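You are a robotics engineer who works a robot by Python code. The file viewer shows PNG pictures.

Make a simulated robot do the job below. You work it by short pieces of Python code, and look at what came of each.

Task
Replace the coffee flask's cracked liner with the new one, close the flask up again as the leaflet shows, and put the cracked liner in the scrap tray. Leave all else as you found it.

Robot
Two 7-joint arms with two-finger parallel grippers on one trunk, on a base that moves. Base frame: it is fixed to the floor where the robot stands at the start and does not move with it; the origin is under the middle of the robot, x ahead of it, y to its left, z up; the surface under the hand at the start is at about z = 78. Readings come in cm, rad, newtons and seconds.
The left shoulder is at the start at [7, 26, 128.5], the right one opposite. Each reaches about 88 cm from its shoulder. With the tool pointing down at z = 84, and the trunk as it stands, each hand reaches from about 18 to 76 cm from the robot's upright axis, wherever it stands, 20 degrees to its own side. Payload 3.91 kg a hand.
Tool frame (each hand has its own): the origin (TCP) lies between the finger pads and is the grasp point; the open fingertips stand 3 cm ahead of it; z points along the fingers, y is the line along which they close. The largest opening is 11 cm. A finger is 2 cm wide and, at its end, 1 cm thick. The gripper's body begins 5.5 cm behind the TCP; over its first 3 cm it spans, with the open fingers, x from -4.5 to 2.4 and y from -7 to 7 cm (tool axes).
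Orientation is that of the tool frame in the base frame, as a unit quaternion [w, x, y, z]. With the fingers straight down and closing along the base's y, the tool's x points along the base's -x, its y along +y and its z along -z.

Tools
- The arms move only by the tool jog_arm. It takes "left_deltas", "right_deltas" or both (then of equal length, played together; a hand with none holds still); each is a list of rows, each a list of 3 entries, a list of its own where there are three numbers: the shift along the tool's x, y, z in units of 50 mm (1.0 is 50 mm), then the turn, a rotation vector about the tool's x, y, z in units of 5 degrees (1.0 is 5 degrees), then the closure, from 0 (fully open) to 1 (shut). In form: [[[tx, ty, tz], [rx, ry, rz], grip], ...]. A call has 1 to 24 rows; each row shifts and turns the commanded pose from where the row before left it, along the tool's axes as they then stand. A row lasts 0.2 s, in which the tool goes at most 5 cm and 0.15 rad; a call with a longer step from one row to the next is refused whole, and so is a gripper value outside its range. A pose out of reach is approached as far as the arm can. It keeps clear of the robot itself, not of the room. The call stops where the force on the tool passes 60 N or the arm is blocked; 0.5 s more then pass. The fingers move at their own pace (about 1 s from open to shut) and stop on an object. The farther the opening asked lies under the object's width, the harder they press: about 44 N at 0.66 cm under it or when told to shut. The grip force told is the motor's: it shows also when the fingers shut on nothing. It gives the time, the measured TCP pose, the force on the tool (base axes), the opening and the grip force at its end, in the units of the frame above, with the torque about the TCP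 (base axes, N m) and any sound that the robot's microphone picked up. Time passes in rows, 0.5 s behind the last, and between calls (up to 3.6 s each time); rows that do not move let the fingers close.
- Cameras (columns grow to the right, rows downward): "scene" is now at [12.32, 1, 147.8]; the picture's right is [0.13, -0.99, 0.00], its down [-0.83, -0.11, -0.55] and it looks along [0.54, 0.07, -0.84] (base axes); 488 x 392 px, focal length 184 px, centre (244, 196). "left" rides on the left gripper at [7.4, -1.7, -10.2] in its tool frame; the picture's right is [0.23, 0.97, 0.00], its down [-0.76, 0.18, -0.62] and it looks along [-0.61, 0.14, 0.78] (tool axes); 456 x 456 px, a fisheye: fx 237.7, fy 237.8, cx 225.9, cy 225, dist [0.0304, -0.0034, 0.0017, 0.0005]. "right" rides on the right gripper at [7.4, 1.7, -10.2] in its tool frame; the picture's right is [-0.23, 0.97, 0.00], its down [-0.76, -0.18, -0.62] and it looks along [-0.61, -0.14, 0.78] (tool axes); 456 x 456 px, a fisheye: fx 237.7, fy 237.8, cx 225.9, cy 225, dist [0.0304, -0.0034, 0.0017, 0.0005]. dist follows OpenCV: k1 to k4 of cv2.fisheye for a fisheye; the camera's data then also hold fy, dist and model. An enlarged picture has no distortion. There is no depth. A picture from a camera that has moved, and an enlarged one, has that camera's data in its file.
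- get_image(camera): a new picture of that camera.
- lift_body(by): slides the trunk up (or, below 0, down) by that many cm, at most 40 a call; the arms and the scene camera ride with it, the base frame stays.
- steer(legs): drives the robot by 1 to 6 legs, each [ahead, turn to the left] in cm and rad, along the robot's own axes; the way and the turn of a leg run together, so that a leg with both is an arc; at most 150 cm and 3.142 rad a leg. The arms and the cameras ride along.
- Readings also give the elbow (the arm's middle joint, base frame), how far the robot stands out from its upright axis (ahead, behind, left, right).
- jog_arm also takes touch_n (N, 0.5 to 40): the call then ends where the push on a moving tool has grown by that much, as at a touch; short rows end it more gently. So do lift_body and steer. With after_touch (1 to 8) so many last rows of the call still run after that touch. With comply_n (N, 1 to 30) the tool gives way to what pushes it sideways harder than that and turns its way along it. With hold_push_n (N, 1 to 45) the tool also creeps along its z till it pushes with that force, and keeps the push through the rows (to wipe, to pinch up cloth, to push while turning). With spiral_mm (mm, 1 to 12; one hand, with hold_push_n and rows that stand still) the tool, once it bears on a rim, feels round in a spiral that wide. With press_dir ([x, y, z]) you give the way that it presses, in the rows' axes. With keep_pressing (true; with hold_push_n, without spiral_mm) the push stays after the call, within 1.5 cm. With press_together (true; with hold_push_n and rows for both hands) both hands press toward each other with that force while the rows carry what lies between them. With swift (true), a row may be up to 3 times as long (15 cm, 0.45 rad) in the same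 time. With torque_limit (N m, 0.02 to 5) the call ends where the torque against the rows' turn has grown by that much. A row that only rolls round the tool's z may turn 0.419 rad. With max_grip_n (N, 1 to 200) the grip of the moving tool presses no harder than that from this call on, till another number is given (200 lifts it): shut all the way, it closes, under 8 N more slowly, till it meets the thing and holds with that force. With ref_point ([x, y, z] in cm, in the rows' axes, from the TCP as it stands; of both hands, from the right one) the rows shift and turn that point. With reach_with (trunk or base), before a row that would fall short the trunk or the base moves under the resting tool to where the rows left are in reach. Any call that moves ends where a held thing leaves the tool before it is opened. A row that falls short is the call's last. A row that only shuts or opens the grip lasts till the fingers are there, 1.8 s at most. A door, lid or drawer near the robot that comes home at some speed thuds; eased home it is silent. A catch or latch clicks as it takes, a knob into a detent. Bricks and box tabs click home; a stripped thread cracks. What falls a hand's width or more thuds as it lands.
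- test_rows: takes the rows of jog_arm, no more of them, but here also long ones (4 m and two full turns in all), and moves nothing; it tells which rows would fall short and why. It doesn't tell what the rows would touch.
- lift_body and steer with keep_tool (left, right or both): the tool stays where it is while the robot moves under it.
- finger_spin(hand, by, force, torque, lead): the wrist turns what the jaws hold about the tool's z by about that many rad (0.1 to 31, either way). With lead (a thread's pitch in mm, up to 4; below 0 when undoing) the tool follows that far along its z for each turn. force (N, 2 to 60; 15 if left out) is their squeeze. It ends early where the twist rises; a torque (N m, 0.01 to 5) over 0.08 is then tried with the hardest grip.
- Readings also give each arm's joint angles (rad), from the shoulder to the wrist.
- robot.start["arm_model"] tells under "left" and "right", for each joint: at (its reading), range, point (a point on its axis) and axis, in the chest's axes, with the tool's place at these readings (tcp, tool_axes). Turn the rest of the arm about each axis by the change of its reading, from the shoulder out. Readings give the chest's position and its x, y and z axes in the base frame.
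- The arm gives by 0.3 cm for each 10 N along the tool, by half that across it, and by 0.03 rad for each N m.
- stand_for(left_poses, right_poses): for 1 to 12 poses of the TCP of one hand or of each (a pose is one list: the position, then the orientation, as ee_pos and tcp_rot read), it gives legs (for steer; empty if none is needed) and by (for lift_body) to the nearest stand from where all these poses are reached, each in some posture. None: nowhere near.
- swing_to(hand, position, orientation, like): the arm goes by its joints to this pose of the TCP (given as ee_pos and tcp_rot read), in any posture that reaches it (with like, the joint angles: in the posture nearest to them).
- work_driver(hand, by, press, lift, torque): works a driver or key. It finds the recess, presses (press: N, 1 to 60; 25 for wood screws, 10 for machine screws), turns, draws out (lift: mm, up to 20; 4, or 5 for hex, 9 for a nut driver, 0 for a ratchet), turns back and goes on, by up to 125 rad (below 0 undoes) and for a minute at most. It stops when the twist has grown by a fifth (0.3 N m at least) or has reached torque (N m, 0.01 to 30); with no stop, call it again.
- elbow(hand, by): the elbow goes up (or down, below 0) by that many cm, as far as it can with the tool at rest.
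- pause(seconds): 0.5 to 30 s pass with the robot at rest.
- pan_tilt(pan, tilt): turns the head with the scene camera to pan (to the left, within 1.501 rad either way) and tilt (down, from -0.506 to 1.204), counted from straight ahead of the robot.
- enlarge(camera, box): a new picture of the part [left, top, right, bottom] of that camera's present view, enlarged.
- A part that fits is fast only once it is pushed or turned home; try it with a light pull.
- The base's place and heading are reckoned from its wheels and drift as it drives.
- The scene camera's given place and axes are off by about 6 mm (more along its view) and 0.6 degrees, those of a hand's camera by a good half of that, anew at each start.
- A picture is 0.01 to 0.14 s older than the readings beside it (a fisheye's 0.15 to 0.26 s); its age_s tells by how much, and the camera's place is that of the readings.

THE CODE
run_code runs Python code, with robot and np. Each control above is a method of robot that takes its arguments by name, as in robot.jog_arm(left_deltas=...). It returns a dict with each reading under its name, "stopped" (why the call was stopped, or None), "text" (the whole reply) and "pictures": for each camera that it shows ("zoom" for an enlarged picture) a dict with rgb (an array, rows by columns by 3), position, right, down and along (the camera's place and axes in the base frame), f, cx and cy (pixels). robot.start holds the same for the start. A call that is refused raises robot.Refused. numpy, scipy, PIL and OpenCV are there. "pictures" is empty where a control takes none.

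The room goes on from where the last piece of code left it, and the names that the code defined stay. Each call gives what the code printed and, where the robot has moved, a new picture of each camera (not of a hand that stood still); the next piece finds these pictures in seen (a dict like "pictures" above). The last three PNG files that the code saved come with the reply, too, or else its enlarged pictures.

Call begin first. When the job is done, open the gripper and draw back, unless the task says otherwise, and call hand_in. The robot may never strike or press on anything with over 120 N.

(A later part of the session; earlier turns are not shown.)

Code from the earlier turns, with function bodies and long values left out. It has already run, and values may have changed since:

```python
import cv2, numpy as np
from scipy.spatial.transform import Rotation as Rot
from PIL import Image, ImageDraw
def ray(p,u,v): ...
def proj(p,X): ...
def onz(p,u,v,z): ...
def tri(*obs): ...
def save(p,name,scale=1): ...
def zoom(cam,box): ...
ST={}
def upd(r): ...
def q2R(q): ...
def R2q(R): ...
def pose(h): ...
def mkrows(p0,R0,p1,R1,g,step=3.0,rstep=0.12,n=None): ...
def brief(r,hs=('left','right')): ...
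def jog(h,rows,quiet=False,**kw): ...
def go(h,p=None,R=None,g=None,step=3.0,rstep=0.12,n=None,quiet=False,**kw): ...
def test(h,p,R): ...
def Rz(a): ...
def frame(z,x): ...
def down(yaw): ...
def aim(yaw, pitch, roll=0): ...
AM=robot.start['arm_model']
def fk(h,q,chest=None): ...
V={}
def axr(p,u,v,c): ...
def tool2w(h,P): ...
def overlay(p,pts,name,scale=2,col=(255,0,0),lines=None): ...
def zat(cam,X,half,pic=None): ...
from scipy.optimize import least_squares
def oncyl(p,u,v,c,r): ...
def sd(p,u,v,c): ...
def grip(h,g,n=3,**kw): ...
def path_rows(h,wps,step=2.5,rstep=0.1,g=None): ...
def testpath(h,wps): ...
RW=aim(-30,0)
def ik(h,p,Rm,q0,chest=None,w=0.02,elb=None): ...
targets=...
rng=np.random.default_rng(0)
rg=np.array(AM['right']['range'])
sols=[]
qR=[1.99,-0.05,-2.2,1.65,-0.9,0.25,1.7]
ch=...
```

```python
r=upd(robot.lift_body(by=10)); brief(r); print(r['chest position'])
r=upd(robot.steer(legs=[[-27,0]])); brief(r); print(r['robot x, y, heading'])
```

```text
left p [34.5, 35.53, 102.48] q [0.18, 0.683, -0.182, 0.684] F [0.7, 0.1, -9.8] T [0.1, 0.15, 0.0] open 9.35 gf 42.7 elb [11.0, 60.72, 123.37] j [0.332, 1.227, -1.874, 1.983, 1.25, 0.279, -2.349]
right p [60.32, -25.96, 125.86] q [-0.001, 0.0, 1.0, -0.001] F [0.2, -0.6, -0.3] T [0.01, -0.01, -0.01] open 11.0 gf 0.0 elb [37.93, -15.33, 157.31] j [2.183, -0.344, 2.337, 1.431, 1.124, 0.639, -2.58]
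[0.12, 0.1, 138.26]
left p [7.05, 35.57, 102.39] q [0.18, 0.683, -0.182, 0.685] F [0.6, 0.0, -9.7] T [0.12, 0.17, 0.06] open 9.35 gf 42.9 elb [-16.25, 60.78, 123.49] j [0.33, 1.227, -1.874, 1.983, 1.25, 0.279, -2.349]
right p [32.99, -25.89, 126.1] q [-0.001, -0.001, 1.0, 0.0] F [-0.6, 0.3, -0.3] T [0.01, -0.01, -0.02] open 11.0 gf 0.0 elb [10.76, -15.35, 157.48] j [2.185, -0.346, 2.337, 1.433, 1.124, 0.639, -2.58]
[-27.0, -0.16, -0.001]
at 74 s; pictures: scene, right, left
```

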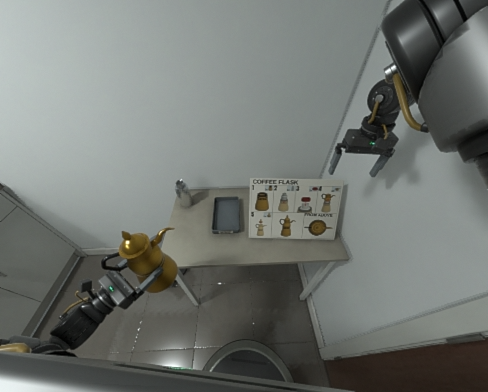

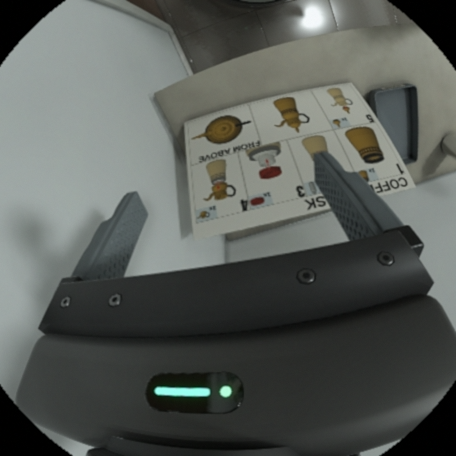

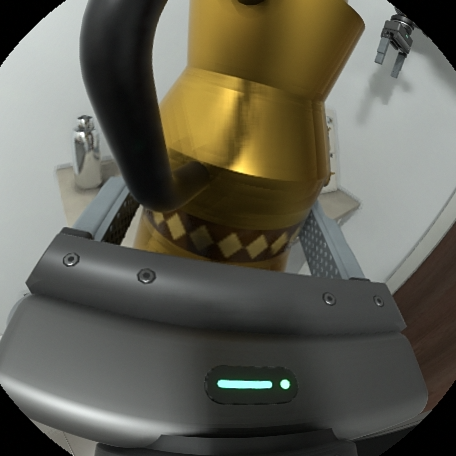

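```python
r=upd(robot.steer(legs=[[0,0.785]])); brief(r); print(r['robot x, y, heading'], r['stands out'])
p,Rm=pose('right')
qt,e=ik('right',p,down(45+90),qR); print(qt,e,fk('right',qt)[2][3])
q0=np.array(ST['right_joint angles'])
for s in np.linspace(0,1,11):
    a,b,pts,_=fk('right',q0+(qt-q0)*s); print(round(s,1),a.round(0),pts[3].round(0))
```

```text
left p [-28.64, 49.42, 102.4] q [-0.099, 0.7, 0.097, 0.7] F [0.1, -0.2, -9.1] T [-0.03, 0.17, -0.01] open 9.35 gf 42.4 elb [-62.74, 50.09, 123.06] j [0.328, 1.227, -1.873, 1.983, 1.251, 0.279, -2.349]
right p [33.38, 24.99, 125.88] q [-0.001, -0.389, 0.921, 0.0] F [-0.3, 0.4, -0.4] T [0.01, 0.03, 0.0] open 11.0 gf 0.0 elb [10.34, 16.51, 157.28] j [2.185, -0.346, 2.335, 1.433, 1.126, 0.639, -2.578]
[-27.07, 0.21, 0.799] [65.6, 28.4, 68.1, 34.6]
[ 2.241  0.307 -2.468  1.479 -0.966  0.687  1.105] 0.0004231066950597859 [ 24.491   1.925 159.104]
0.0 [ 34.  25. 126.] [ 10.  17. 157.]
0.1 [ 49.   8. 139.] [ 13.  14. 159.]
0.2 [ 51. -12. 159.] [ 14.  12. 161.]
0.3 [ 38. -25. 179.] [ 15.  10. 162.]
0.4 [ 16. -25. 194.] [ 15.   9. 163.]
0.5 [ -6. -13. 199.] [ 16.   8. 163.]
0.6 [-20.   8. 192.] [ 17.   7. 163.]
0.7 [-19.  30. 176.] [ 18.   7. 163.]
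0.8 [ -6.  42. 156.] [ 20.   6. 162.]
0.9 [ 14.  41. 138.] [ 22.   4. 160.]
1.0 [ 33.  25. 126.] [ 24.   2. 159.]
at 77 s; pictures: scene, right, left
```

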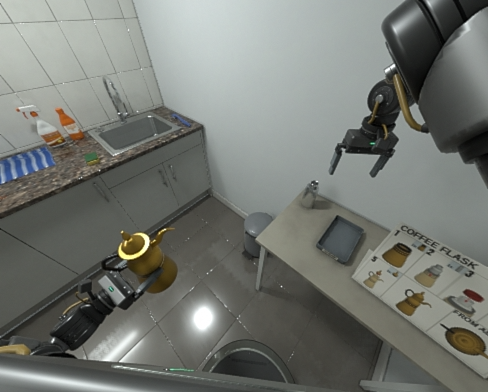

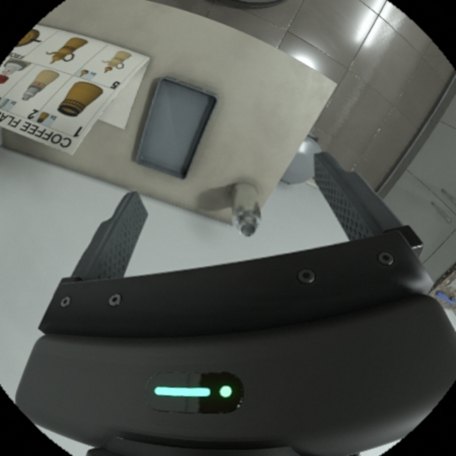

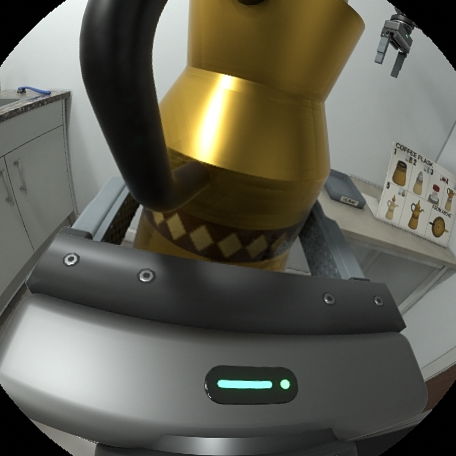

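```python
try:
    r=upd(robot.swing_to(hand='right',position=[float(x) for x in p],orientation=R2q(down(45+90)),like=[float(x) for x in qt])); brief(r)
except robot.Refused as e: print('refused',e)
```

```text
refused it found no way there; nothing moved
at 77 s; pictures: scene
```

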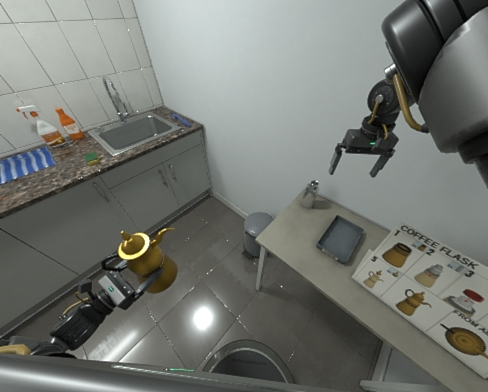

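```python
def walls(X):
    X=np.atleast_2d(X); u=X[:,0]*np.cos(np.radians(7.9))+X[:,1]*np.sin(np.radians(7.9)); v=-X[:,0]*np.sin(np.radians(7.9))+X[:,1]*np.cos(np.radians(7.9))
    return (71.5-u).min(),(v+47).min()
W=[q0,np.array([1.8,-0.3,1.7,1.3,0.6,0.3,-2.0]),np.array([1.3,-0.2,0.9,1.3,0.3,0.0,-1.3]),np.array([1.1,0.1,0,1.3,0,0,-0.6]),np.array([1.3,0.4,-0.9,1.3,-0.3,0.0,0.0]),np.array([1.8,0.5,-1.7,1.3,-0.6,0.3,0.6]),qt]
for i in range(len(W)-1):
    for s in (0,0.5):
        q=W[i]+(W[i+1]-W[i])*s
        a,b,pts,_=fk('right',q); print(i+s,a.round(0),pts[3].round(0),np.round(walls(np.r_[pts,[a]]),0))
```

```text
0 [ 34.  25. 126.] [ 10.  17. 157.] [35. 35.]
0.5 [ 49.  18. 126.] [ 14.  18. 152.] [21. 35.]
1 [ 60.  11. 131.] [ 16.  19. 146.] [11. 35.]
1.5 [ 65.   6. 139.] [ 18.  18. 138.] [ 6. 35.]
2 [ 65.  12. 145.] [ 18.  17. 130.] [ 5. 35.]
2.5 [ 60.  19. 159.] [ 21.  13. 127.] [10. 35.]
3 [ 50.  34. 159.] [ 24.   9. 124.] [17. 35.]
3.5 [ 38.  45. 157.] [ 27.   7. 127.] [28. 35.]
4 [ 32.  51. 144.] [ 30.   3. 131.] [33. 35.]
4.5 [ 27.  51. 139.] [ 31.   3. 138.] [35. 35.]
5 [ 31.  46. 133.] [ 31.   0. 146.] [33. 35.]
5.5 [ 29.  38. 126.] [ 28.   2. 152.] [36. 35.]
at 77 s; pictures: none, as the robot has not moved
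```

```python
W=[q0,np.array([1.9,-0.3,1.8,1.7,0.9,0.4,-2.1]),np.array([1.45,-0.3,1.2,1.9,0.7,0.2,-1.6]),np.array([1.1,-0.2,0.6,1.9,0.3,0.0,-1.1]),np.array([1.0,0.1,0,1.8,0,0,-0.6]),np.array([1.2,0.4,-0.9,1.5,-0.3,0.0,0.0]),np.array([1.8,0.5,-1.7,1.3,-0.6,0.3,0.6]),qt]
for i in range(len(W)-1):
    for s in (0,0.5):
        q=W[i]+(W[i+1]-W[i])*s
        a,b,pts,_=fk('right',q); print(i+s,a.round(0),pts[3].round(0),np.round(walls(np.r_[pts,[a]]),0))
```

```text
0 [ 34.  25. 126.] [ 10.  17. 157.] [35. 35.]
0.5 [ 41.  14. 123.] [ 13.  17. 154.] [29. 35.]
1 [ 46.   1. 123.] [ 15.  18. 150.] [26. 35.]
1.5 [ 48.  -9. 127.] [ 16.  19. 142.] [25. 32.]
2 [ 49. -14. 134.] [ 16.  19. 135.] [25. 26.]
2.5 [ 51. -12. 147.] [ 17.  18. 129.] [23. 28.]
3 [ 49.  -1. 157.] [ 16.  16. 124.] [23. 35.]
3.5 [ 43.   9. 166.] [ 20.  12. 122.] [28. 35.]
4 [ 36.  23. 167.] [ 22.   8. 121.] [33. 35.]
4.5 [ 26.  41. 160.] [ 26.   6. 124.] [40. 35.]
5 [ 24.  50. 141.] [ 29.   3. 127.] [39. 35.]
5.5 [ 23.  50. 136.] [ 31.   3. 137.] [38. 35.]
6 [ 31.  46. 133.] [ 31.   0. 146.] [33. 35.]
6.5 [ 29.  38. 126.] [ 28.   2. 152.] [36. 35.]
at 77 s; pictures: none, as the robot has not moved
```

```python
def swingq(h,q):
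    a,b,_,_=fk(h,q)
    r=upd(robot.swing_to(hand=h,position=[float(x) for x in a],orientation=R2q(b),like=[float(x) for x in q]))
    print(r['stopped'],r[h+'_joint angles'],r[h+'_ee_pos'],r[h+'_elbow']); return r
for q in W[1:]:
    try:
        r=swingq('right',q)
    except robot.Refused as e:
        print('refused',e,q); break
    if r['stopped'] or np.abs(np.array(r['right_joint angles'])-q).max()>0.5: break
brief(r)
```

```text
None [1.874, -0.3, 1.752, 1.684, 0.953, 0.391, -2.082] [46.27, 1.29, 123.33] [15.44, 18.08, 148.46]
None [1.539, -0.321, 1.318, 1.902, 0.579, 0.223, -1.648] [48.73, -14.07, 133.74] [15.86, 19.29, 137.16]
None [1.96, -0.394, 2.093, 1.848, -1.061, -0.145, -1.552] [48.6, -1.54, 156.19] [11.38, 19.46, 149.59]
left p [-28.69, 49.45, 102.38] q [-0.099, 0.7, 0.096, 0.701] F [0.9, -0.5, -9.5] T [-0.02, 0.16, 0.0] open 9.35 gf 42.3 elb [-63.05, 50.65, 122.79] j [0.337, 1.243, -1.876, 2.011, 1.243, 0.278, -2.36]
right p [48.6, -1.54, 156.19] q [0.874, 0.183, 0.415, -0.174] F [-0.9, 0.0, -0.8] T [-0.03, -0.02, 0.0] open 11.0 gf 0.1 elb [11.38, 19.46, 149.59] j [1.96, -0.394, 2.093, 1.848, -1.061, -0.145, -1.552]
at 83 s; pictures: scene, right, left
```

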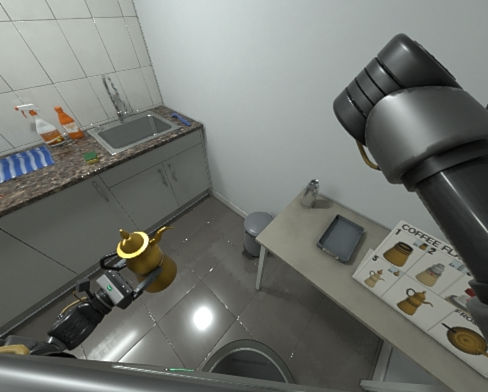

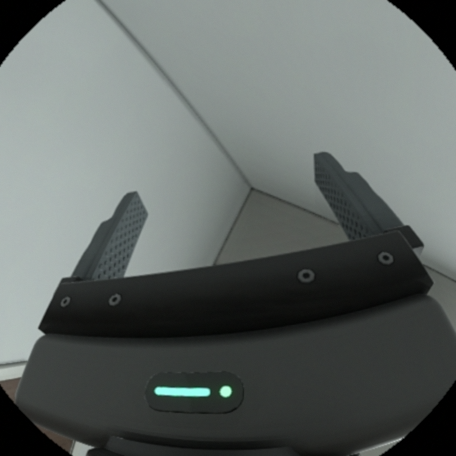

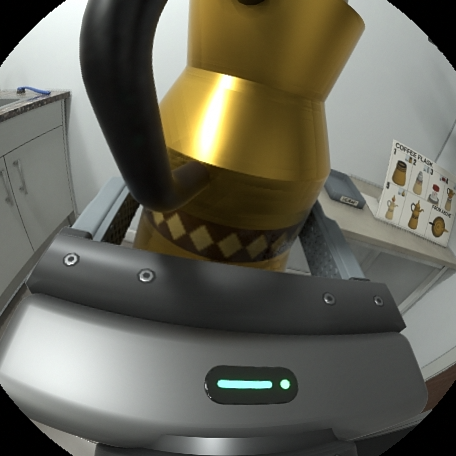

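```python
for q in [np.array([1.2,0.15,0.3,1.7,0,0,-0.9])]:
    print(fk('right',q)[0])
    try:
        r=swingq('right',q)
    except robot.Refused as e:
        print('refused',e,q); break
```

```text
[ 44.584   6.883 173.208]
None [1.866, -0.312, 1.689, 1.583, -1.258, -0.358, -1.546] [44.57, 6.82, 173.17] [14.99, 18.23, 148.05]
at 84 s; pictures: scene, right
```

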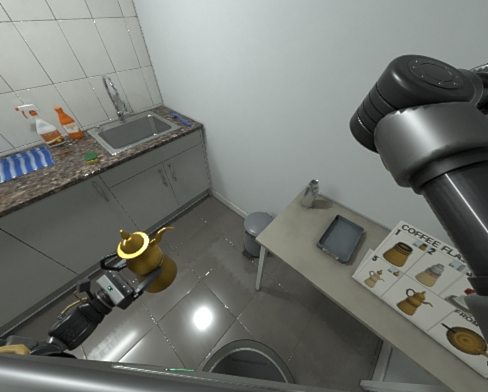

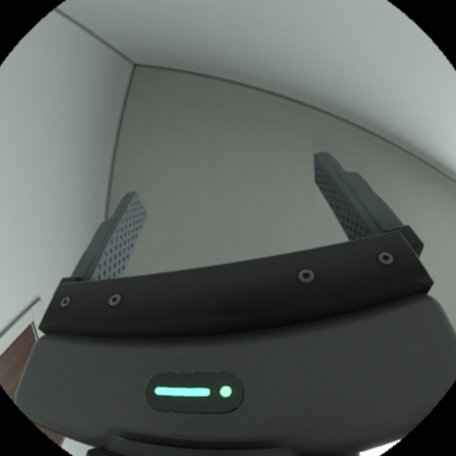

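```python
r=upd(robot.elbow(hand='right',by=-25)); brief(r,('right',))
```

```text
right p [44.7, 6.9, 173.15] q [0.973, 0.002, 0.166, -0.161] F [-0.2, 0.1, 0.0] T [0.02, 0.0, 0.0] open 11.0 gf 0.1 elb [25.93, 7.87, 126.88] j [1.201, 0.157, 0.291, 1.698, 0.007, 0.0, -0.899]
  > right hand out of reach, approached as far as the arm can: row 1
at 87 s; pictures: scene, left
```

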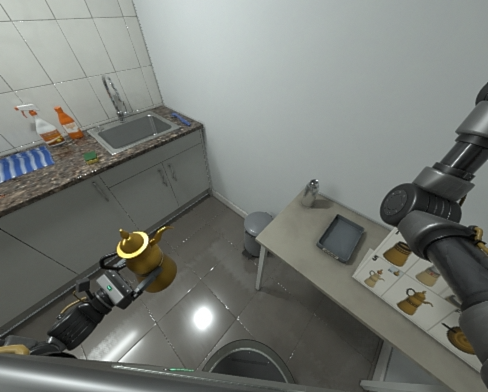

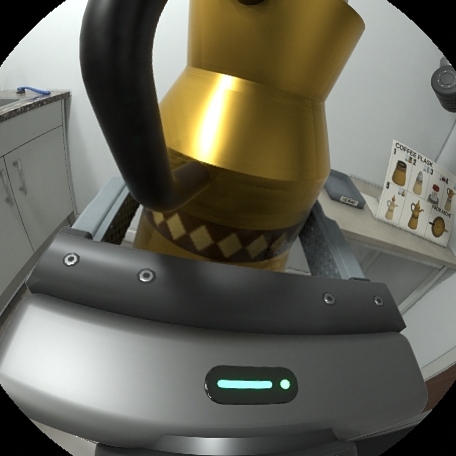

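```python
for q in [W[5],W[6],qt]:
    try:
        r=swingq('right',q)
    except robot.Refused as e:
        print('refused',e,q); break
    if r['stopped'] or np.abs(np.array(r['right_joint angles'])-q).max()>0.9: break
```

```text
None [1.47, 0.508, -1.447, 1.515, 0.112, 0.014, 0.288] [23.53, 49.38, 140.35] [31.54, 0.45, 134.16]
None [1.772, 0.504, -1.635, 1.295, -0.649, 0.284, 0.562] [30.69, 45.4, 131.6] [31.12, 0.27, 143.92]
None [2.215, 0.339, -2.393, 1.475, -1.049, 0.649, 1.072] [33.16, 24.78, 125.12] [25.31, 1.06, 157.55]
at 94 s; pictures: scene, right
```

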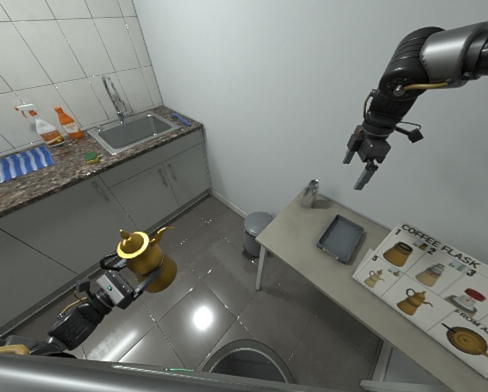

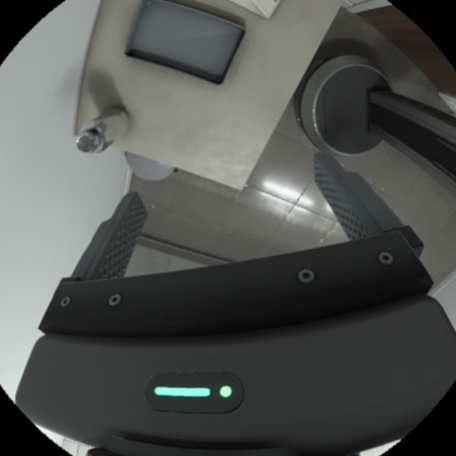

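```python
p,Rm=pose('right')
r=go('right',p+Rz(45)@np.array([-10,0,-2.]),None,quiet=True)
r=upd(robot.steer(legs=[[25.5,0],[0,-0.18]])); brief(r); print(r['robot x, y, heading'], r['stands out'])
r=upd(robot.pan_tilt(pan=-0.15,tilt=0.85))
```

```text
left p [-2.18, 67.24, 102.33] q [-0.037, 0.706, 0.035, 0.706] F [-0.3, 0.4, -9.8] T [-0.05, 0.19, 0.03] open 9.35 gf 42.7 elb [-35.88, 74.28, 123.53] j [0.328, 1.22, -1.876, 1.974, 1.255, 0.281, -2.346]
right p [46.26, 26.64, 123.34] q [0.0, 0.887, -0.462, 0.001] F [-0.8, 0.2, 0.2] T [-0.04, 0.01, 0.0] open 11.0 gf 0.1 elb [44.84, 3.26, 156.51] j [2.197, 0.559, -2.164, 1.936, -1.169, 0.403, 1.314]
[-9.56, 18.46, 0.627] [57.0, 28.4, 68.1, 51.6]
at 100 s; pictures: scene, right, left
```

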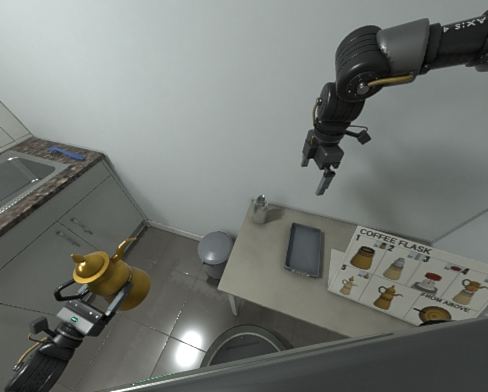

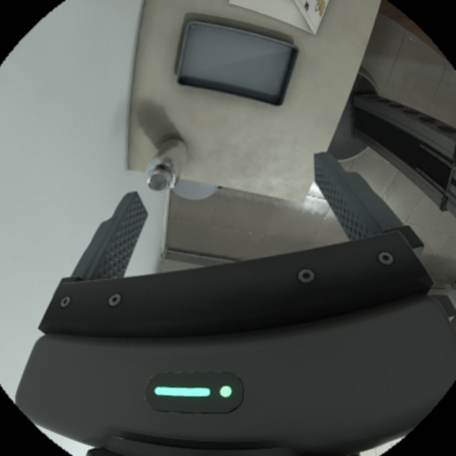

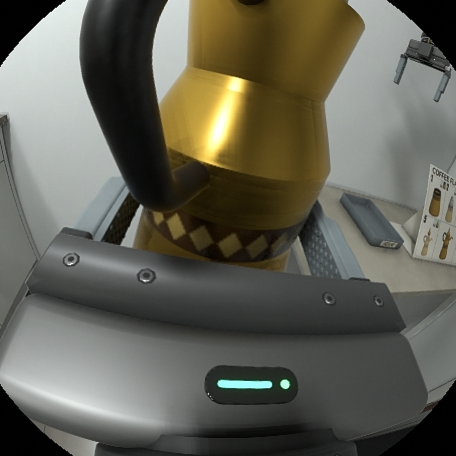

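```python
V['r1']=seen['right']; V['s4']=seen['scene']
CAL=[]
def yaw_of(Rm): return np.degrees(np.arctan2(-Rm[1,0],-Rm[0,0]))
YAW={'right':yaw_of(pose('right')[1])}
def goyaw(h,p,yaw,step=3.0,rstep=0.13,g=None,quiet=True,**kw):
    p0,R0=pose(h); y0=yaw_of(R0); y0+=360*round((YAW[h]-y0)/360)
    p=p0 if p is None else np.array(p,float)
    k=max(1,int(np.ceil(abs(yaw-y0)/120)))
    wps=[(p0+(p-p0)*(i+1)/k,down(y0+(yaw-y0)*(i+1)/k)) for i in range(k)]
    r=jog(h,path_rows(h,wps,step,rstep,g),quiet=quiet,**kw)
    y1=yaw_of(pose(h)[1]); YAW[h]=y1+360*round((yaw-y1)/360)
    if 'out of reach' in r['text'] and quiet: brief(r,(h,))
    return r
def calshot(h,X,half=70):
    upd(robot.pause(seconds=0.5))
    z=zat(h,X,half); CAL.append((h,pose(h),z)); return z
LX=[42,-8,91]
for p,y in [((40,2,122),180),((40,-8,122),90),((38,-8,118),0),((42,-2,122),-90),((38,4,116),-45),((34,-6,114),45),((40,-12,118),135)]:
    r=goyaw('right',p,y); z=calshot('right',LX)
    print(ST['right_ee_pos'],round(YAW['right'],1),ST['right_joint angles'],ST['right_elbow'])
def sheet(pics,name,cols=4,size=300):
    rows=(len(pics)+cols-1)//cols; im=Image.new('RGB',(cols*size,rows*size))
    for i,p in enumerate(pics):
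        a=Image.fromarray(np.asarray(p['rgb']).astype(np.uint8)); a=a.resize((size,int(size*a.height/a.width)),Image.LANCZOS); im.paste(a,((i%cols)*size,(i//cols)*size))
    im.save(name)
sheet([c[2] for c in CAL],'a.png')
```

```text
right p [40.52, 2.92, 122.05] q [-0.002, 1.0, -0.015, -0.002] F [-0.9, -0.9, -0.4] T [-0.02, 0.02, -0.01] open 11.0 gf 0.1 elb [38.72, -21.13, 152.51] j [2.719, 1.166, -2.55, 2.51, -1.335, 0.323, 0.264]
  > right hand out of reach, approached as far as the arm can: row 9 (row 9: joint 3, 4 at its end (1 is at the shoulder); short by 0.8 cm and 0.035 rad)
  > right joints allow a turn about the tool's z of: [2.618, -3.142]
[40.53, 2.89, 122.21] 178.3 [2.721, 1.168, -2.55, 2.51, -1.339, 0.323, 0.264] [38.59, -21.18, 152.38]
right p [40.57, 1.9, 122.02] q [0.001, 0.997, -0.078, -0.006] F [-0.3, -0.4, 0.5] T [0.0, -0.03, 0.02] open 11.0 gf 0.0 elb [38.57, -22.16, 151.42] j [2.747, 1.199, -2.559, 2.506, -1.379, 0.339, 0.353]
  > right hand out of reach, approached as far as the arm can: row 2 (row 2: joint 3, 4 at its end (1 is at the shoulder); short by 0.9 cm and 0.122 rad)
  > right joints allow a turn about the tool's z of: [2.618, -3.316]
[40.57, 1.87, 122.02] 171.1 [2.747, 1.199, -2.559, 2.506, -1.379, 0.339, 0.353] [38.57, -22.16, 151.42]
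right p [40.49, 1.52, 121.99] q [0.001, 0.994, -0.111, -0.005] F [0.0, 0.5, 0.1] T [0.01, -0.03, 0.0] open 11.0 gf 0.1 elb [38.13, -22.28, 151.43] j [2.752, 1.21, -2.56, 2.508, -1.389, 0.337, 0.414]
  > right hand out of reach, approached as far as the arm can: row 1 (row 1: joint 3, 4 at its end (1 is at the shoulder); short by 0.3 cm and 0.07 rad)
  > right joints allow a turn about the tool's z of: [2.443, -3.316]
[40.48, 1.54, 122.0] 167.3 [2.751, 1.21, -2.56, 2.51, -1.388, 0.337, 0.414] [38.13, -22.28, 151.43]
right p [41.79, 0.4, 121.99] q [0.0, -0.118, 0.993, 0.001] F [0.3, -0.7, -0.1] T [0.02, -0.04, -0.02] open 11.0 gf 0.0 elb [37.82, -23.45, 149.49] j [2.768, 1.269, -2.536, 2.464, -1.475, 0.339, 3.011]
  > right hand out of reach, approached as far as the arm can: row 7 (row 7: joint 3, 5, 7 at its end (1 is at the shoulder); short by 0.2 cm and 0.07 rad)
  > right joints allow a turn about the tool's z of: [0.0, -5.934]
[41.78, 0.4, 122.0] 13.6 [2.77, 1.271, -2.536, 2.464, -1.477, 0.339, 3.009] [37.82, -23.45, 149.49]
right p [41.79, 0.38, 121.99] q [0.001, -0.12, 0.993, 0.001] F [0.3, -0.5, 0.2] T [-0.01, -0.02, 0.0] open 11.0 gf 0.2 elb [38.06, -23.31, 149.32] j [2.77, 1.271, -2.536, 2.466, -1.477, 0.339, 3.009]
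  > right hand out of reach, approached as far as the arm can: row 1 (row 1: joint 3, 5, 7 at its end (1 is at the shoulder); short by 1.0 cm and 0.122 rad)
  > right joints allow a turn about the tool's z of: [0.0, -5.934]
[41.78, 0.39, 121.99] 13.8 [2.77, 1.271, -2.536, 2.464, -1.477, 0.339, 3.009] [38.06, -23.31, 149.32]
right p [41.29, 0.14, 121.32] q [0.001, -0.138, 0.99, -0.001] F [0.3, -0.4, -1.1] T [-0.01, 0.03, -0.01] open 11.0 gf 0.0 elb [38.24, -23.39, 148.82] j [2.759, 1.279, -2.538, 2.491, -1.475, 0.323, 2.993]
  > right hand out of reach, approached as far as the arm can: row 1 (row 1: joint 3, 4, 5, 7 at its end (1 is at the shoulder); short by 1.8 cm and 0.07 rad)
  > right joints allow a turn about the tool's z of: [0.0, -5.934]
[41.31, 0.15, 121.32] 15.9 [2.759, 1.279, -2.538, 2.491, -1.475, 0.323, 2.993] [38.24, -23.39, 148.82]
right p [41.32, 0.23, 121.22] q [0.002, -0.151, 0.989, -0.001] F [-1.6, -0.7, 0.0] T [-0.01, 0.02, 0.04] open 11.0 gf 0.1 elb [38.42, -23.83, 149.12] j [2.756, 1.281, -2.536, 2.492, -1.477, 0.319, 2.967]
  > right hand out of reach, approached as far as the arm can: row 1 (row 1: joint 3, 4, 5, 7 at its end (1 is at the shoulder); short by 0.8 cm and 0.105 rad)
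  > right joints allow a turn about the tool's z of: [0.0, -5.934]
[41.31, 0.23, 121.22] 17.4 [2.756, 1.281, -2.536, 2.492, -1.477, 0.319, 2.967] [38.42, -23.83, 149.12]
at 114 s; pictures: scene, right, a.png
```

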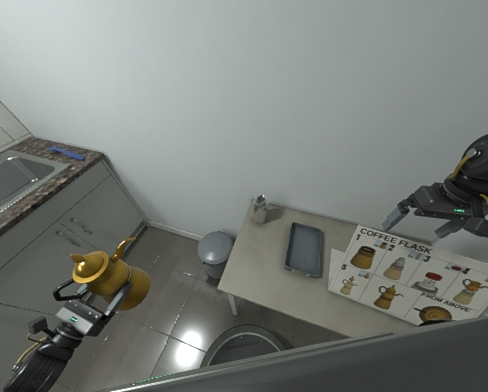

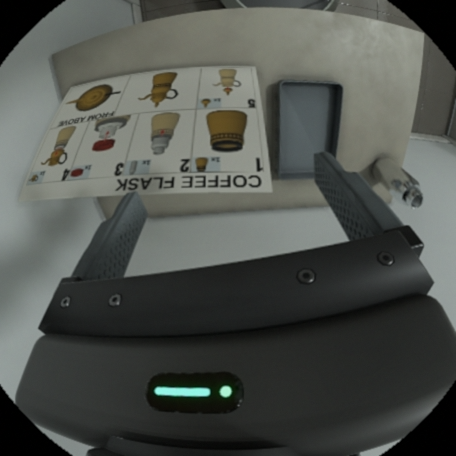

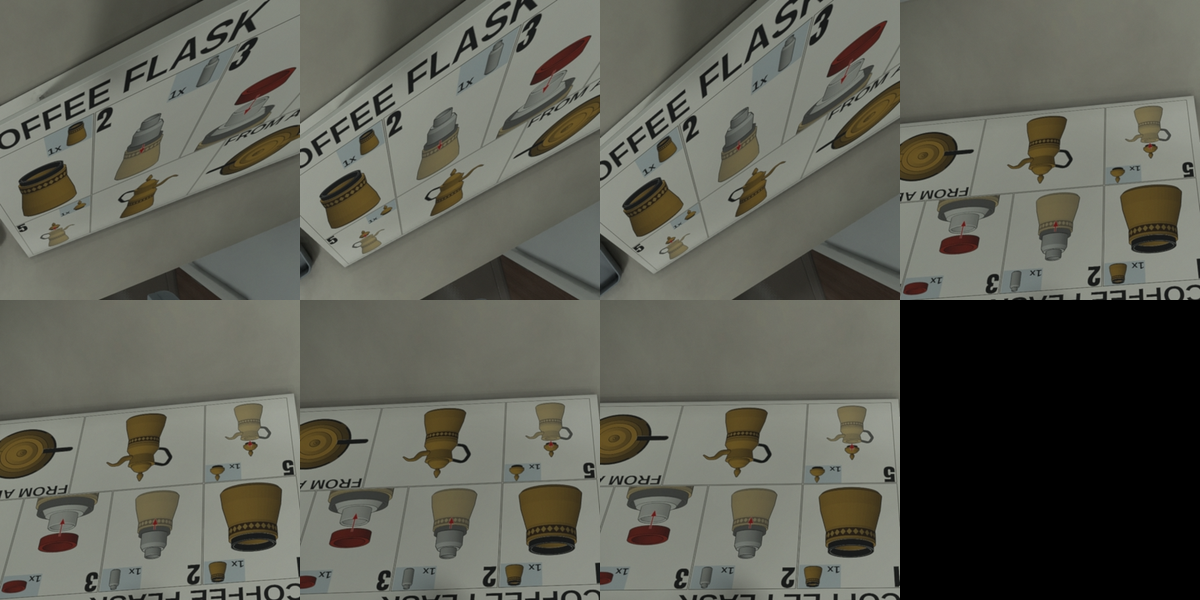

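```python
def checked(h,rows):
    if len(rows)<=24:
        t=robot.test_rows(**{h+'_deltas':rows})['text']
        if 'every row is in reach' not in t: raise RuntimeError(t)
def goyaw(h,p,yaw,step=3.0,rstep=0.13,g=None,quiet=True,check=True,**kw):
    p0,R0=pose(h); y0=yaw_of(R0); y0+=360*round((YAW[h]-y0)/360)
    p=p0 if p is None else np.array(p,float)
    k=max(1,int(np.ceil(abs(yaw-y0)/120)))
    wps=[(p0+(p-p0)*(i+1)/k,down(y0+(yaw-y0)*(i+1)/k)) for i in range(k)]
    if check: checked(h,path_rows(h,wps,max(step,4.5),0.3,g))
    r=jog(h,path_rows(h,wps,step,rstep,g),quiet=quiet,**kw)
    y1=yaw_of(pose(h)[1]); YAW[h]=y1+360*round((yaw-y1)/360)
    if 'out of reach' in r['text'] and quiet: brief(r,(h,))
    return r
r=goyaw('right',(46,14,121),70,quiet=False)
```

```text
right p [46.02, 13.74, 120.99] q [-0.003, -0.574, 0.819, -0.002] F [-0.1, -0.1, 1.3] T [-0.02, 0.03, 0.03] open 11.0 gf 0.0 elb [44.28, -9.01, 154.57] j [2.306, 0.876, -2.295, 2.196, -1.218, 0.297, 2.175]
  > right joints allow a turn about the tool's z of: [0.698, -5.061]
at 116 s; pictures: scene, right, left
```

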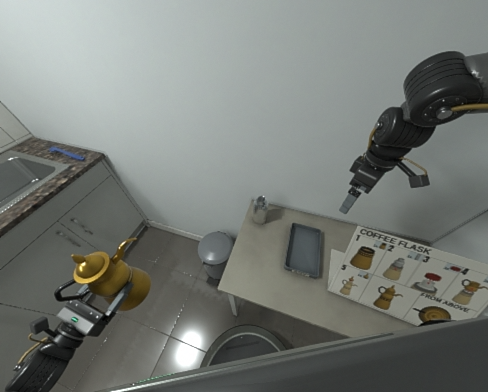

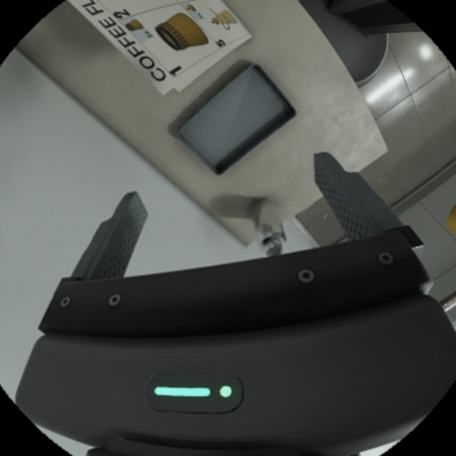

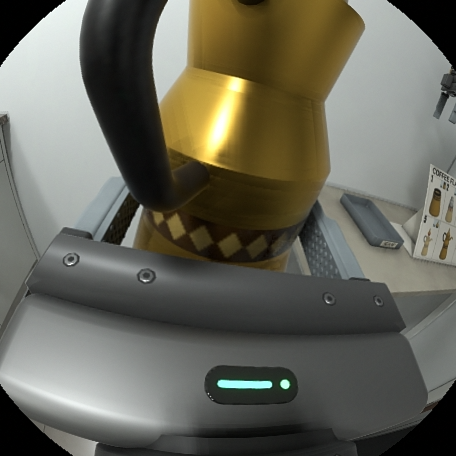

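```python
LX=[43,-3,91]
for p,y in [((46,12,118),40),((46,12,112),100),((48,14,112),215),((44,16,114),280),((46,14,118),340),((42,22,110),270)]:
    try:
        r=goyaw('right',p,y)
    except RuntimeError as e:
        print(p,y,e); continue
    z=calshot('right',LX,60)
    print(ST['right_ee_pos'],round(YAW['right'],1),ST['right_joint angles'],ST['right_elbow'])
sheet([c[2] for c in CAL[7:]],'a.png',cols=3,size=400)
```

```text
[46.02, 12.07, 118.09] 39.9 [2.236, 0.948, -2.292, 2.229, -1.218, 0.194, 2.677] [45.03, -10.9, 151.43]
[46.02, 12.15, 111.91] 99.8 [2.033, 0.96, -2.25, 2.199, -1.185, 0.044, 1.609] [46.81, -9.84, 147.19]
[48.0, 13.92, 112.01] 215.2 [2.005, 0.92, -2.215, 2.1, -1.194, 0.084, -0.445] [47.36, -8.22, 146.88]
[44.07, 15.95, 113.89] 280.1 [2.039, 0.852, -2.178, 2.231, -1.196, 0.094, -1.388] [47.45, -5.94, 148.87]
[45.8, 14.11, 118.23] 340.3 [2.178, 0.913, -2.208, 2.21, -1.244, 0.208, -2.527] [45.55, -8.87, 151.36]
[42.11, 21.98, 109.81] 270.2 [1.894, 0.668, -2.155, 2.154, -1.114, 0.007, -1.112] [48.66, 1.61, 146.73]
at 134 s; pictures: scene, right, left, a.png
```

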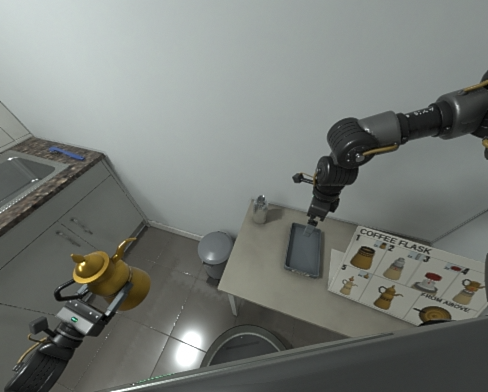

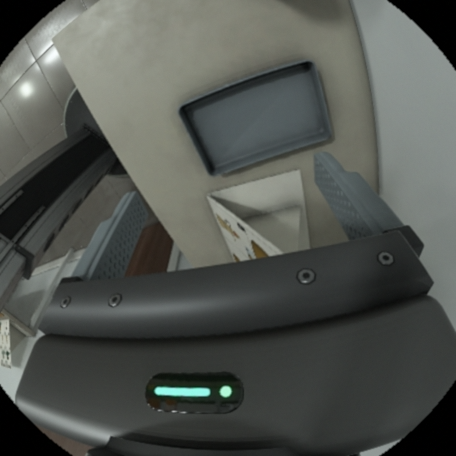

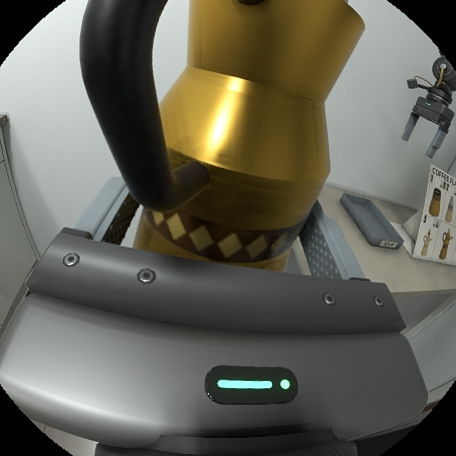

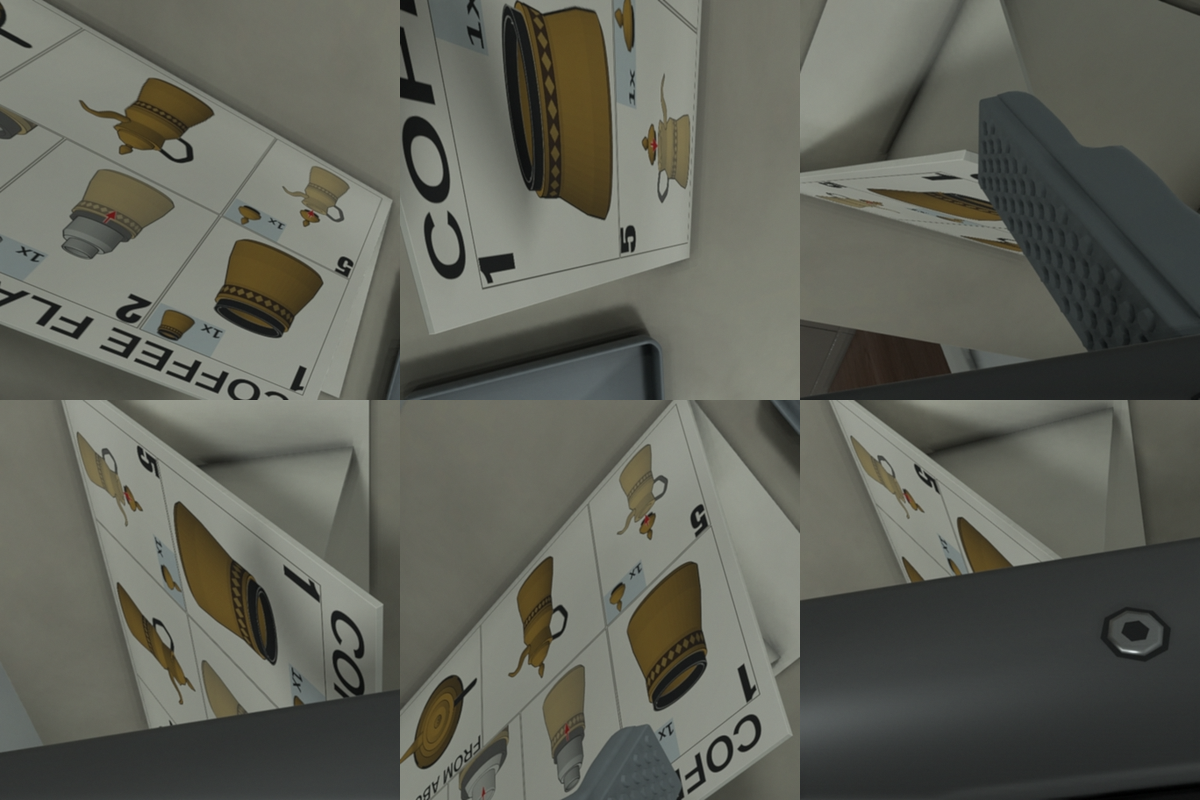

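```python
O=np.array([35.,3.7,78.5]); eu=np.array([0.067,-0.998,0]); ev=np.array([15.,0.9,26]); ev-=eu*(ev@eu); ev/=np.linalg.norm(ev)
SC=20
def plane(a,b): return O+np.outer(a/SC-3,eu)+np.outer(33-b/SC,ev)
aa,bb=np.meshgrid(np.arange(760),np.arange(720))
PP=plane(aa.ravel().astype(float),bb.ravel().astype(float))
def rect(p):
    uv=proj(p,PP).astype(np.float32)-0.5
    return cv2.remap(cv2.cvtColor(np.asarray(p['rgb']).astype(np.uint8),cv2.COLOR_RGB2GRAY),uv[:,0].reshape(aa.shape),uv[:,1].reshape(aa.shape),cv2.INTER_CUBIC)
use=[0,2,3,6,7,8,10,11]
RI={i:rect(CAL[i][2]) for i in use}
sift=cv2.SIFT_create(contrastThreshold=0.02)
KP={i:sift.detectAndCompute(RI[i],None) for i in use}
ref=7
corn=cv2.goodFeaturesToTrack(RI[ref],120,0.03,18).reshape(-1,2)
OBS=[]
for i in use:
    if i==ref: H=np.eye(3)
    else:
        m=cv2.BFMatcher().knnMatch(KP[ref][1],KP[i][1],k=2); m=[a for a,b in m if a.distance<0.8*b.distance]
        A=np.float32([KP[ref][0][x.queryIdx].pt for x in m]);B=np.float32([KP[i][0][x.trainIdx].pt for x in m])
        H,inl=cv2.findHomography(A,B,cv2.RANSAC,2.5); print(i,len(m),inl.sum())
        if inl.sum()<12: continue
    Wp=cv2.warpPerspective(RI[i],H,(760,720),flags=cv2.WARP_INVERSE_MAP|cv2.INTER_CUBIC)
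    n=0
    for k,(x,y) in enumerate(corn.astype(int)):
        if min(x,y)<25 or x>734 or y>694: continue
        T=RI[ref][y-16:y+17,x-16:x+17]; Sx=Wp[y-22:y+23,x-22:x+23]
        if T.min()==0 or Sx.min()==0: continue
        cc=cv2.matchTemplate(cv2.GaussianBlur(Sx,(0,0),1.2),cv2.GaussianBlur(T,(0,0),1.2),cv2.TM_CCOEFF_NORMED); j,l=np.unravel_index(cc.argmax(),cc.shape)
        if cc.max()<0.88 or min(j,l)==0 or max(j,l)==12: continue
        dx=l-6+0.5*(cc[j,l-1]-cc[j,l+1])/(cc[j,l-1]-2*cc[j,l]+cc[j,l+1]); dy=j-6+0.5*(cc[j-1,l]-cc[j+1,l])/(cc[j-1,l]-2*cc[j,l]+cc[j+1,l])
        q=H@np.array([x+dx,y+dy,1]); q=q[:2]/q[2]
        uv=proj(CAL[i][2],plane(q[:1],q[1:]))[0]; OBS.append((i,k,uv)); n+=1
    print('view',i,n)
from collections import Counter
cnt=Counter(k for _,k,_ in OBS); ks=[k for k in cnt if cnt[k]>=4]; OB=[o for o in OBS if o[1] in ks]; print(len(ks),len(OB))
def corr(p,Rt,d):
    q=dict(p); dR=Rt@Rot.from_rotvec(d[3:6]).as_matrix()@Rt.T
    q['position']=np.array(p['position'])+Rt@d[:3]
    for k in('right','down','along'): q[k]=dR@np.array(p[k])
    return q
vi={i:n for n,i in enumerate(use)}; ki={k:n for n,k in enumerate(ks)}
X0=plane(corn[ks,0].astype(float),corn[ks,1].astype(float))
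byv={i:([ki[k] for a,k,_ in OB if a==i],np.array([uv for a,k,uv in OB if a==i])) for i in use}
def res(x):
    d=x[:6]; dv=x[6:6+6*len(use)].reshape(-1,6); X=x[6+6*len(use):].reshape(-1,3); out=[d[:3]/0.3,d[3:]/0.006,(dv[:,:3]/0.06).ravel(),(dv[:,3:]/0.002).ravel()]
    for i in use:
        if len(byv[i][0])==0: continue
        q=corr(CAL[i][2],CAL[i][1][1],d+dv[vi[i]]); out.append(((proj(q,X[byv[i][0]])-byv[i][1])/0.7).ravel())
    return np.concatenate(out)
s=least_squares(res,np.r_[np.zeros(6+6*len(use)),X0.ravel()],loss='soft_l1',x_scale='jac',max_nfev=30)
cov=np.linalg.inv(s.jac.T@s.jac)
print('mount',s.x[:3],np.degrees(s.x[3:6]),'sd',np.sqrt(np.diag(cov))[:3],np.degrees(np.sqrt(np.diag(cov))[3:6]),'rms',np.sqrt(np.mean(s.fun**2)))
print(s.x[6:6+6*len(use)].reshape(-1,6))
print('shift of leaflet',(s.x[6+6*len(use):].reshape(-1,3)-X0).mean(0))
DM={'right':s.x[:6].copy(),'left':np.zeros(6)}
```

```text
0 313 186
view 0 75
2 337 205
view 2 75
3 368 279
view 3 59
6 369 267
view 6 56
view 7 72
8 235 102
view 8 21
10 223 109
view 10 38
11 334 217
view 11 49
60 396
mount [-0.585 -0.065 -0.01 ] [ 0.016  0.135 -0.084] sd [0.045 0.043 0.3  ] [0.05  0.062 0.219] rms 0.17084218637021384
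[[ 0.022  0.047  0.012  0.    -0.    -0.   ]
 [-0.047 -0.099 -0.049  0.     0.    -0.   ]
 [ 0.068 -0.071  0.076  0.001  0.001  0.001]
 [-0.032 -0.01   0.048  0.    -0.     0.001]
 [ 0.034  0.02  -0.02   0.    -0.001  0.001]
 [-0.021  0.007 -0.024 -0.001  0.    -0.   ]
 [ 0.008  0.022 -0.002 -0.    -0.    -0.001]
 [-0.032  0.022 -0.017 -0.     0.    -0.   ]]
shift of leaflet [0.277 0.776 1.396]
at 134 s; pictures: none, as the robot has not moved
```

```python
def fix(h,p,Rt=None):
    if h not in DM: return p
    return corr(p,pose(h)[1] if Rt is None else Rt,DM[h])
_zoom=zoom
def zoom(cam,box): return fix(cam,_zoom(cam,box))
def img(cam): return fix(cam,robot.get_image(camera=cam)['pictures'][cam])
def zat(cam,X,half,pic=None):
    pic=pic or img(cam)
    u,v=proj(pic,[X])[0]; H,W=pic['rgb'].shape[:2]; hv=half*H/W
    u=np.clip(u,half,W-half); v=np.clip(v,hv,H-hv)
    return zoom(cam,[round(u-half),round(v-hv),round(u+half),round(v+hv)])
tips2=[[sx,sy*5.6,3] for sx in(-1,1) for sy in(-1,1)]
Za=zoom('right',[95,175,175,255]); Zb=zoom('right',[285,135,365,215])
overlay(Za,tool2w('right',tips2),'a.png',1); overlay(Zb,tool2w('right',tips2),'b.png',1)
r=goyaw('right',(42,28,114),125)
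V['r2']=img('right'); save(V['r2'],'c.png',2)
```

```text
at 138 s; pictures: scene, right, a.png, b.png, c.png
```

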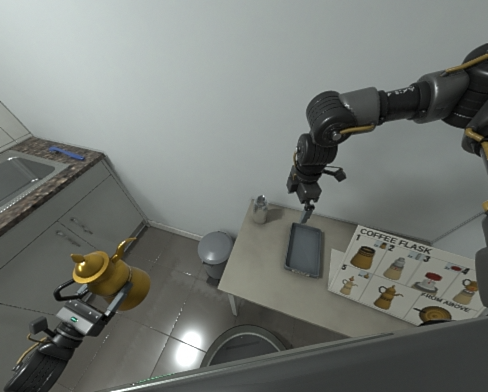

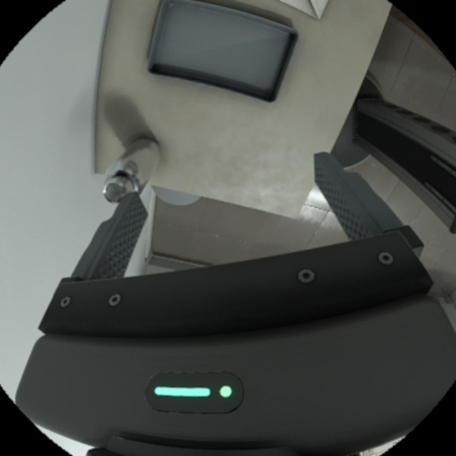

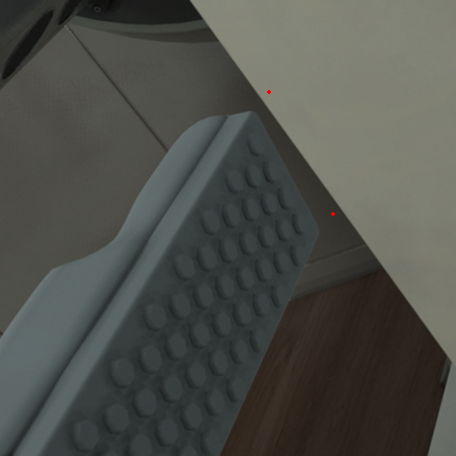

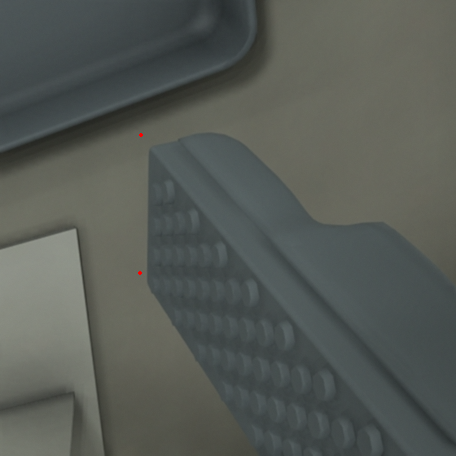

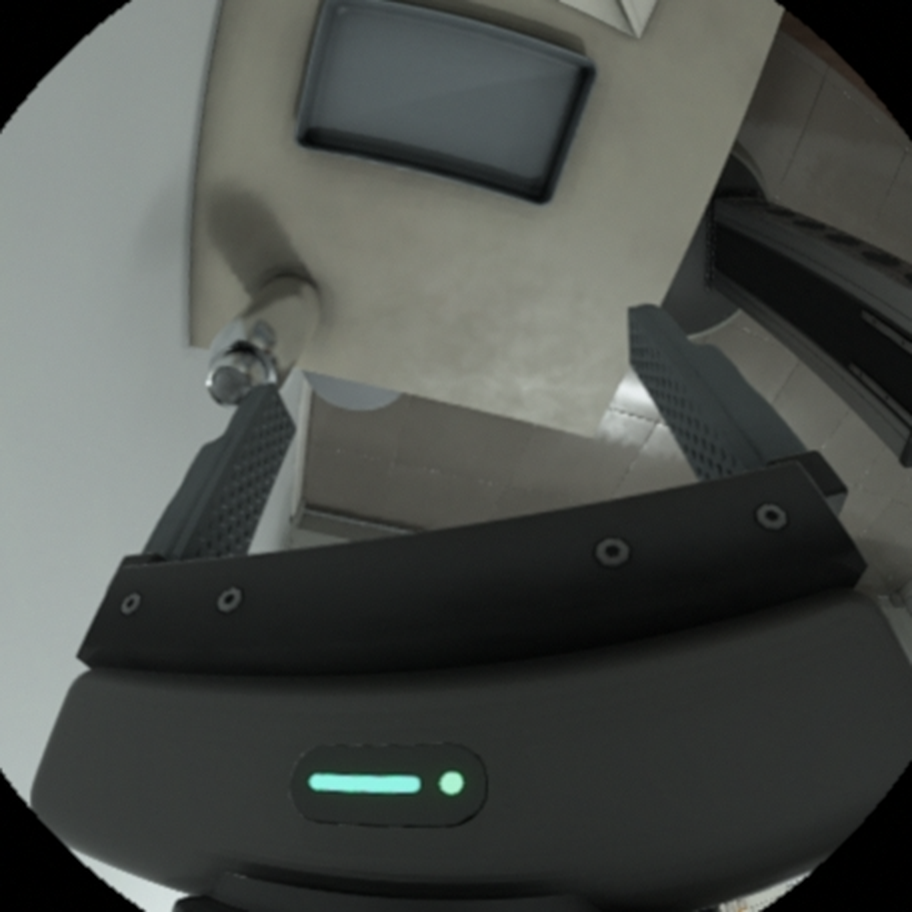

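```python
# tool-frame camera models of the finger zooms (independent of arm pose)
def toolcam(h,box):
    r=robot.enlarge(camera=h,box=box)['pictures']['zoom']; p,Rm=pose(h); q=dict(r)
    q['position']=Rm.T@(np.array(r['position'])-p)
    for k in('right','down','along'): q[k]=Rm.T@np.array(r[k])
    return q
upd(robot.pause(seconds=0.5))
Ta=toolcam('right',[95,175,175,255]);Tb=toolcam('right',[285,135,365,215]); print(Ta['position'])
Ta['position']=Tb['position']=np.array([7.4,1.7,-10.2])
def res2(x):
    w=x[-1]; d=x[:6]
    a=proj(corr(Ta,np.eye(3),d),[[1,-w,3],[-1,-w,3]])-[[251,109],[321,235]]
    b=proj(corr(Tb,np.eye(3),d),[[1,w,3],[-1,w,3]])-[[149,145],[148,288]]
    return np.r_[res(x[:-1]),a.ravel()/3,b.ravel()/3,(w-5.6)/0.1]
s2=least_squares(res2,np.r_[s.x,5.6],loss='soft_l1',x_scale='jac',max_nfev=30)
print(s2.x[:3],np.degrees(s2.x[3:6]),s2.x[-1],s2.fun[-9:])
V['r2']=corr(V['r2'],pose('right')[1],s2.x[:6]-DM['right'])
DM['right']=s2.x[:6].copy()
print('shift',(s2.x[6+6*len(use):-1].reshape(-1,3)-X0).mean(0))
P=V['r2']
for n,u,v,z in [('BL',190,346,78),('FL',598,438,78),('front',780,10,78),('back',216,5,78),('trayFL',546,204,81),('trayFR',596,66,81),('trayBL',297,143,81),('leafBL',638,37,78.5),('liner',235,382,96.6)]:
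    print(n,onz(P,u/2,v/2,z))
```

```text
[  7.386   1.652 -10.14 ]
[-0.587 -0.046  0.445] [ 0.011  0.138 -0.003] 5.5906330846794505 [ 0.491  0.083 -0.384 -0.584  0.327  0.379 -0.066 -0.096 -0.094]
shift [0.255 0.776 0.93 ]
BL [65.007 52.172 78.   ]
FL [15.009 46.943 78.   ]
front [21.75 -5.38 78.  ]
back [69.276 15.969 78.   ]
trayFL [34.453 24.587 81.   ]
trayFR [35.763 11.508 81.   ]
trayBL [56.595 26.883 81.   ]
leafBL [33.047  6.422 78.5  ]
liner [52.982 41.537 96.6  ]
at 139 s; pictures: scene, 188_zoom.png, 189_zoom.png
```

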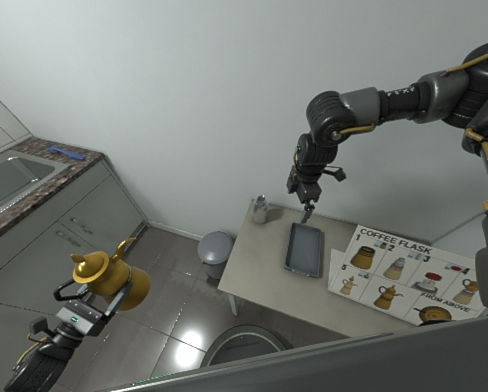

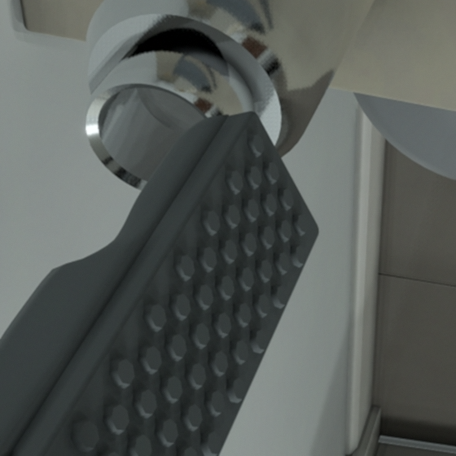

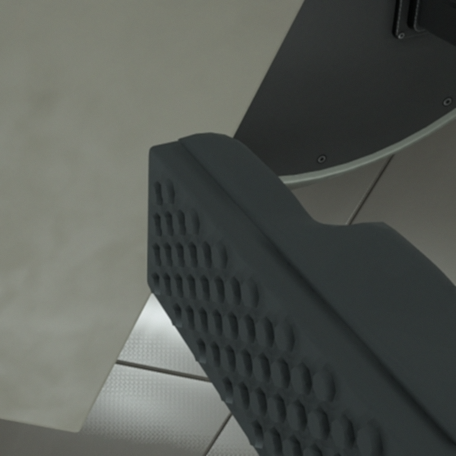

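```python
LN=np.array([53.,41.5,96.6]); ZL=[]
for p,y in [((52,36,107),95),((48,38,103),45),((51,45,107),270)]:
    try: r=goyaw('right',p,y)
    except RuntimeError as e:
        print(p,y,e); continue
    upd(robot.pause(seconds=0.5))
    z=zat('right',LN-[0,0,3],60); ZL.append(z); print(ST['right_ee_pos'],ST['right_joint angles'])
for i,z in enumerate(ZL): save(z,'abc'[i]+'.png',2)
```

```text
[52.06, 36.17, 107.1] [1.707, 0.349, -2.04, 1.361, -1.189, 0.209, 1.548]
[47.79, 37.92, 102.96] [1.564, 0.323, -1.892, 1.388, -1.246, 0.051, 2.491]
[50.95, 45.01, 107.06] [1.723, 0.052, -2.244, 1.04, -1.051, 0.45, -1.464]
at 150 s; pictures: scene, right, a.png, b.png, c.png
```

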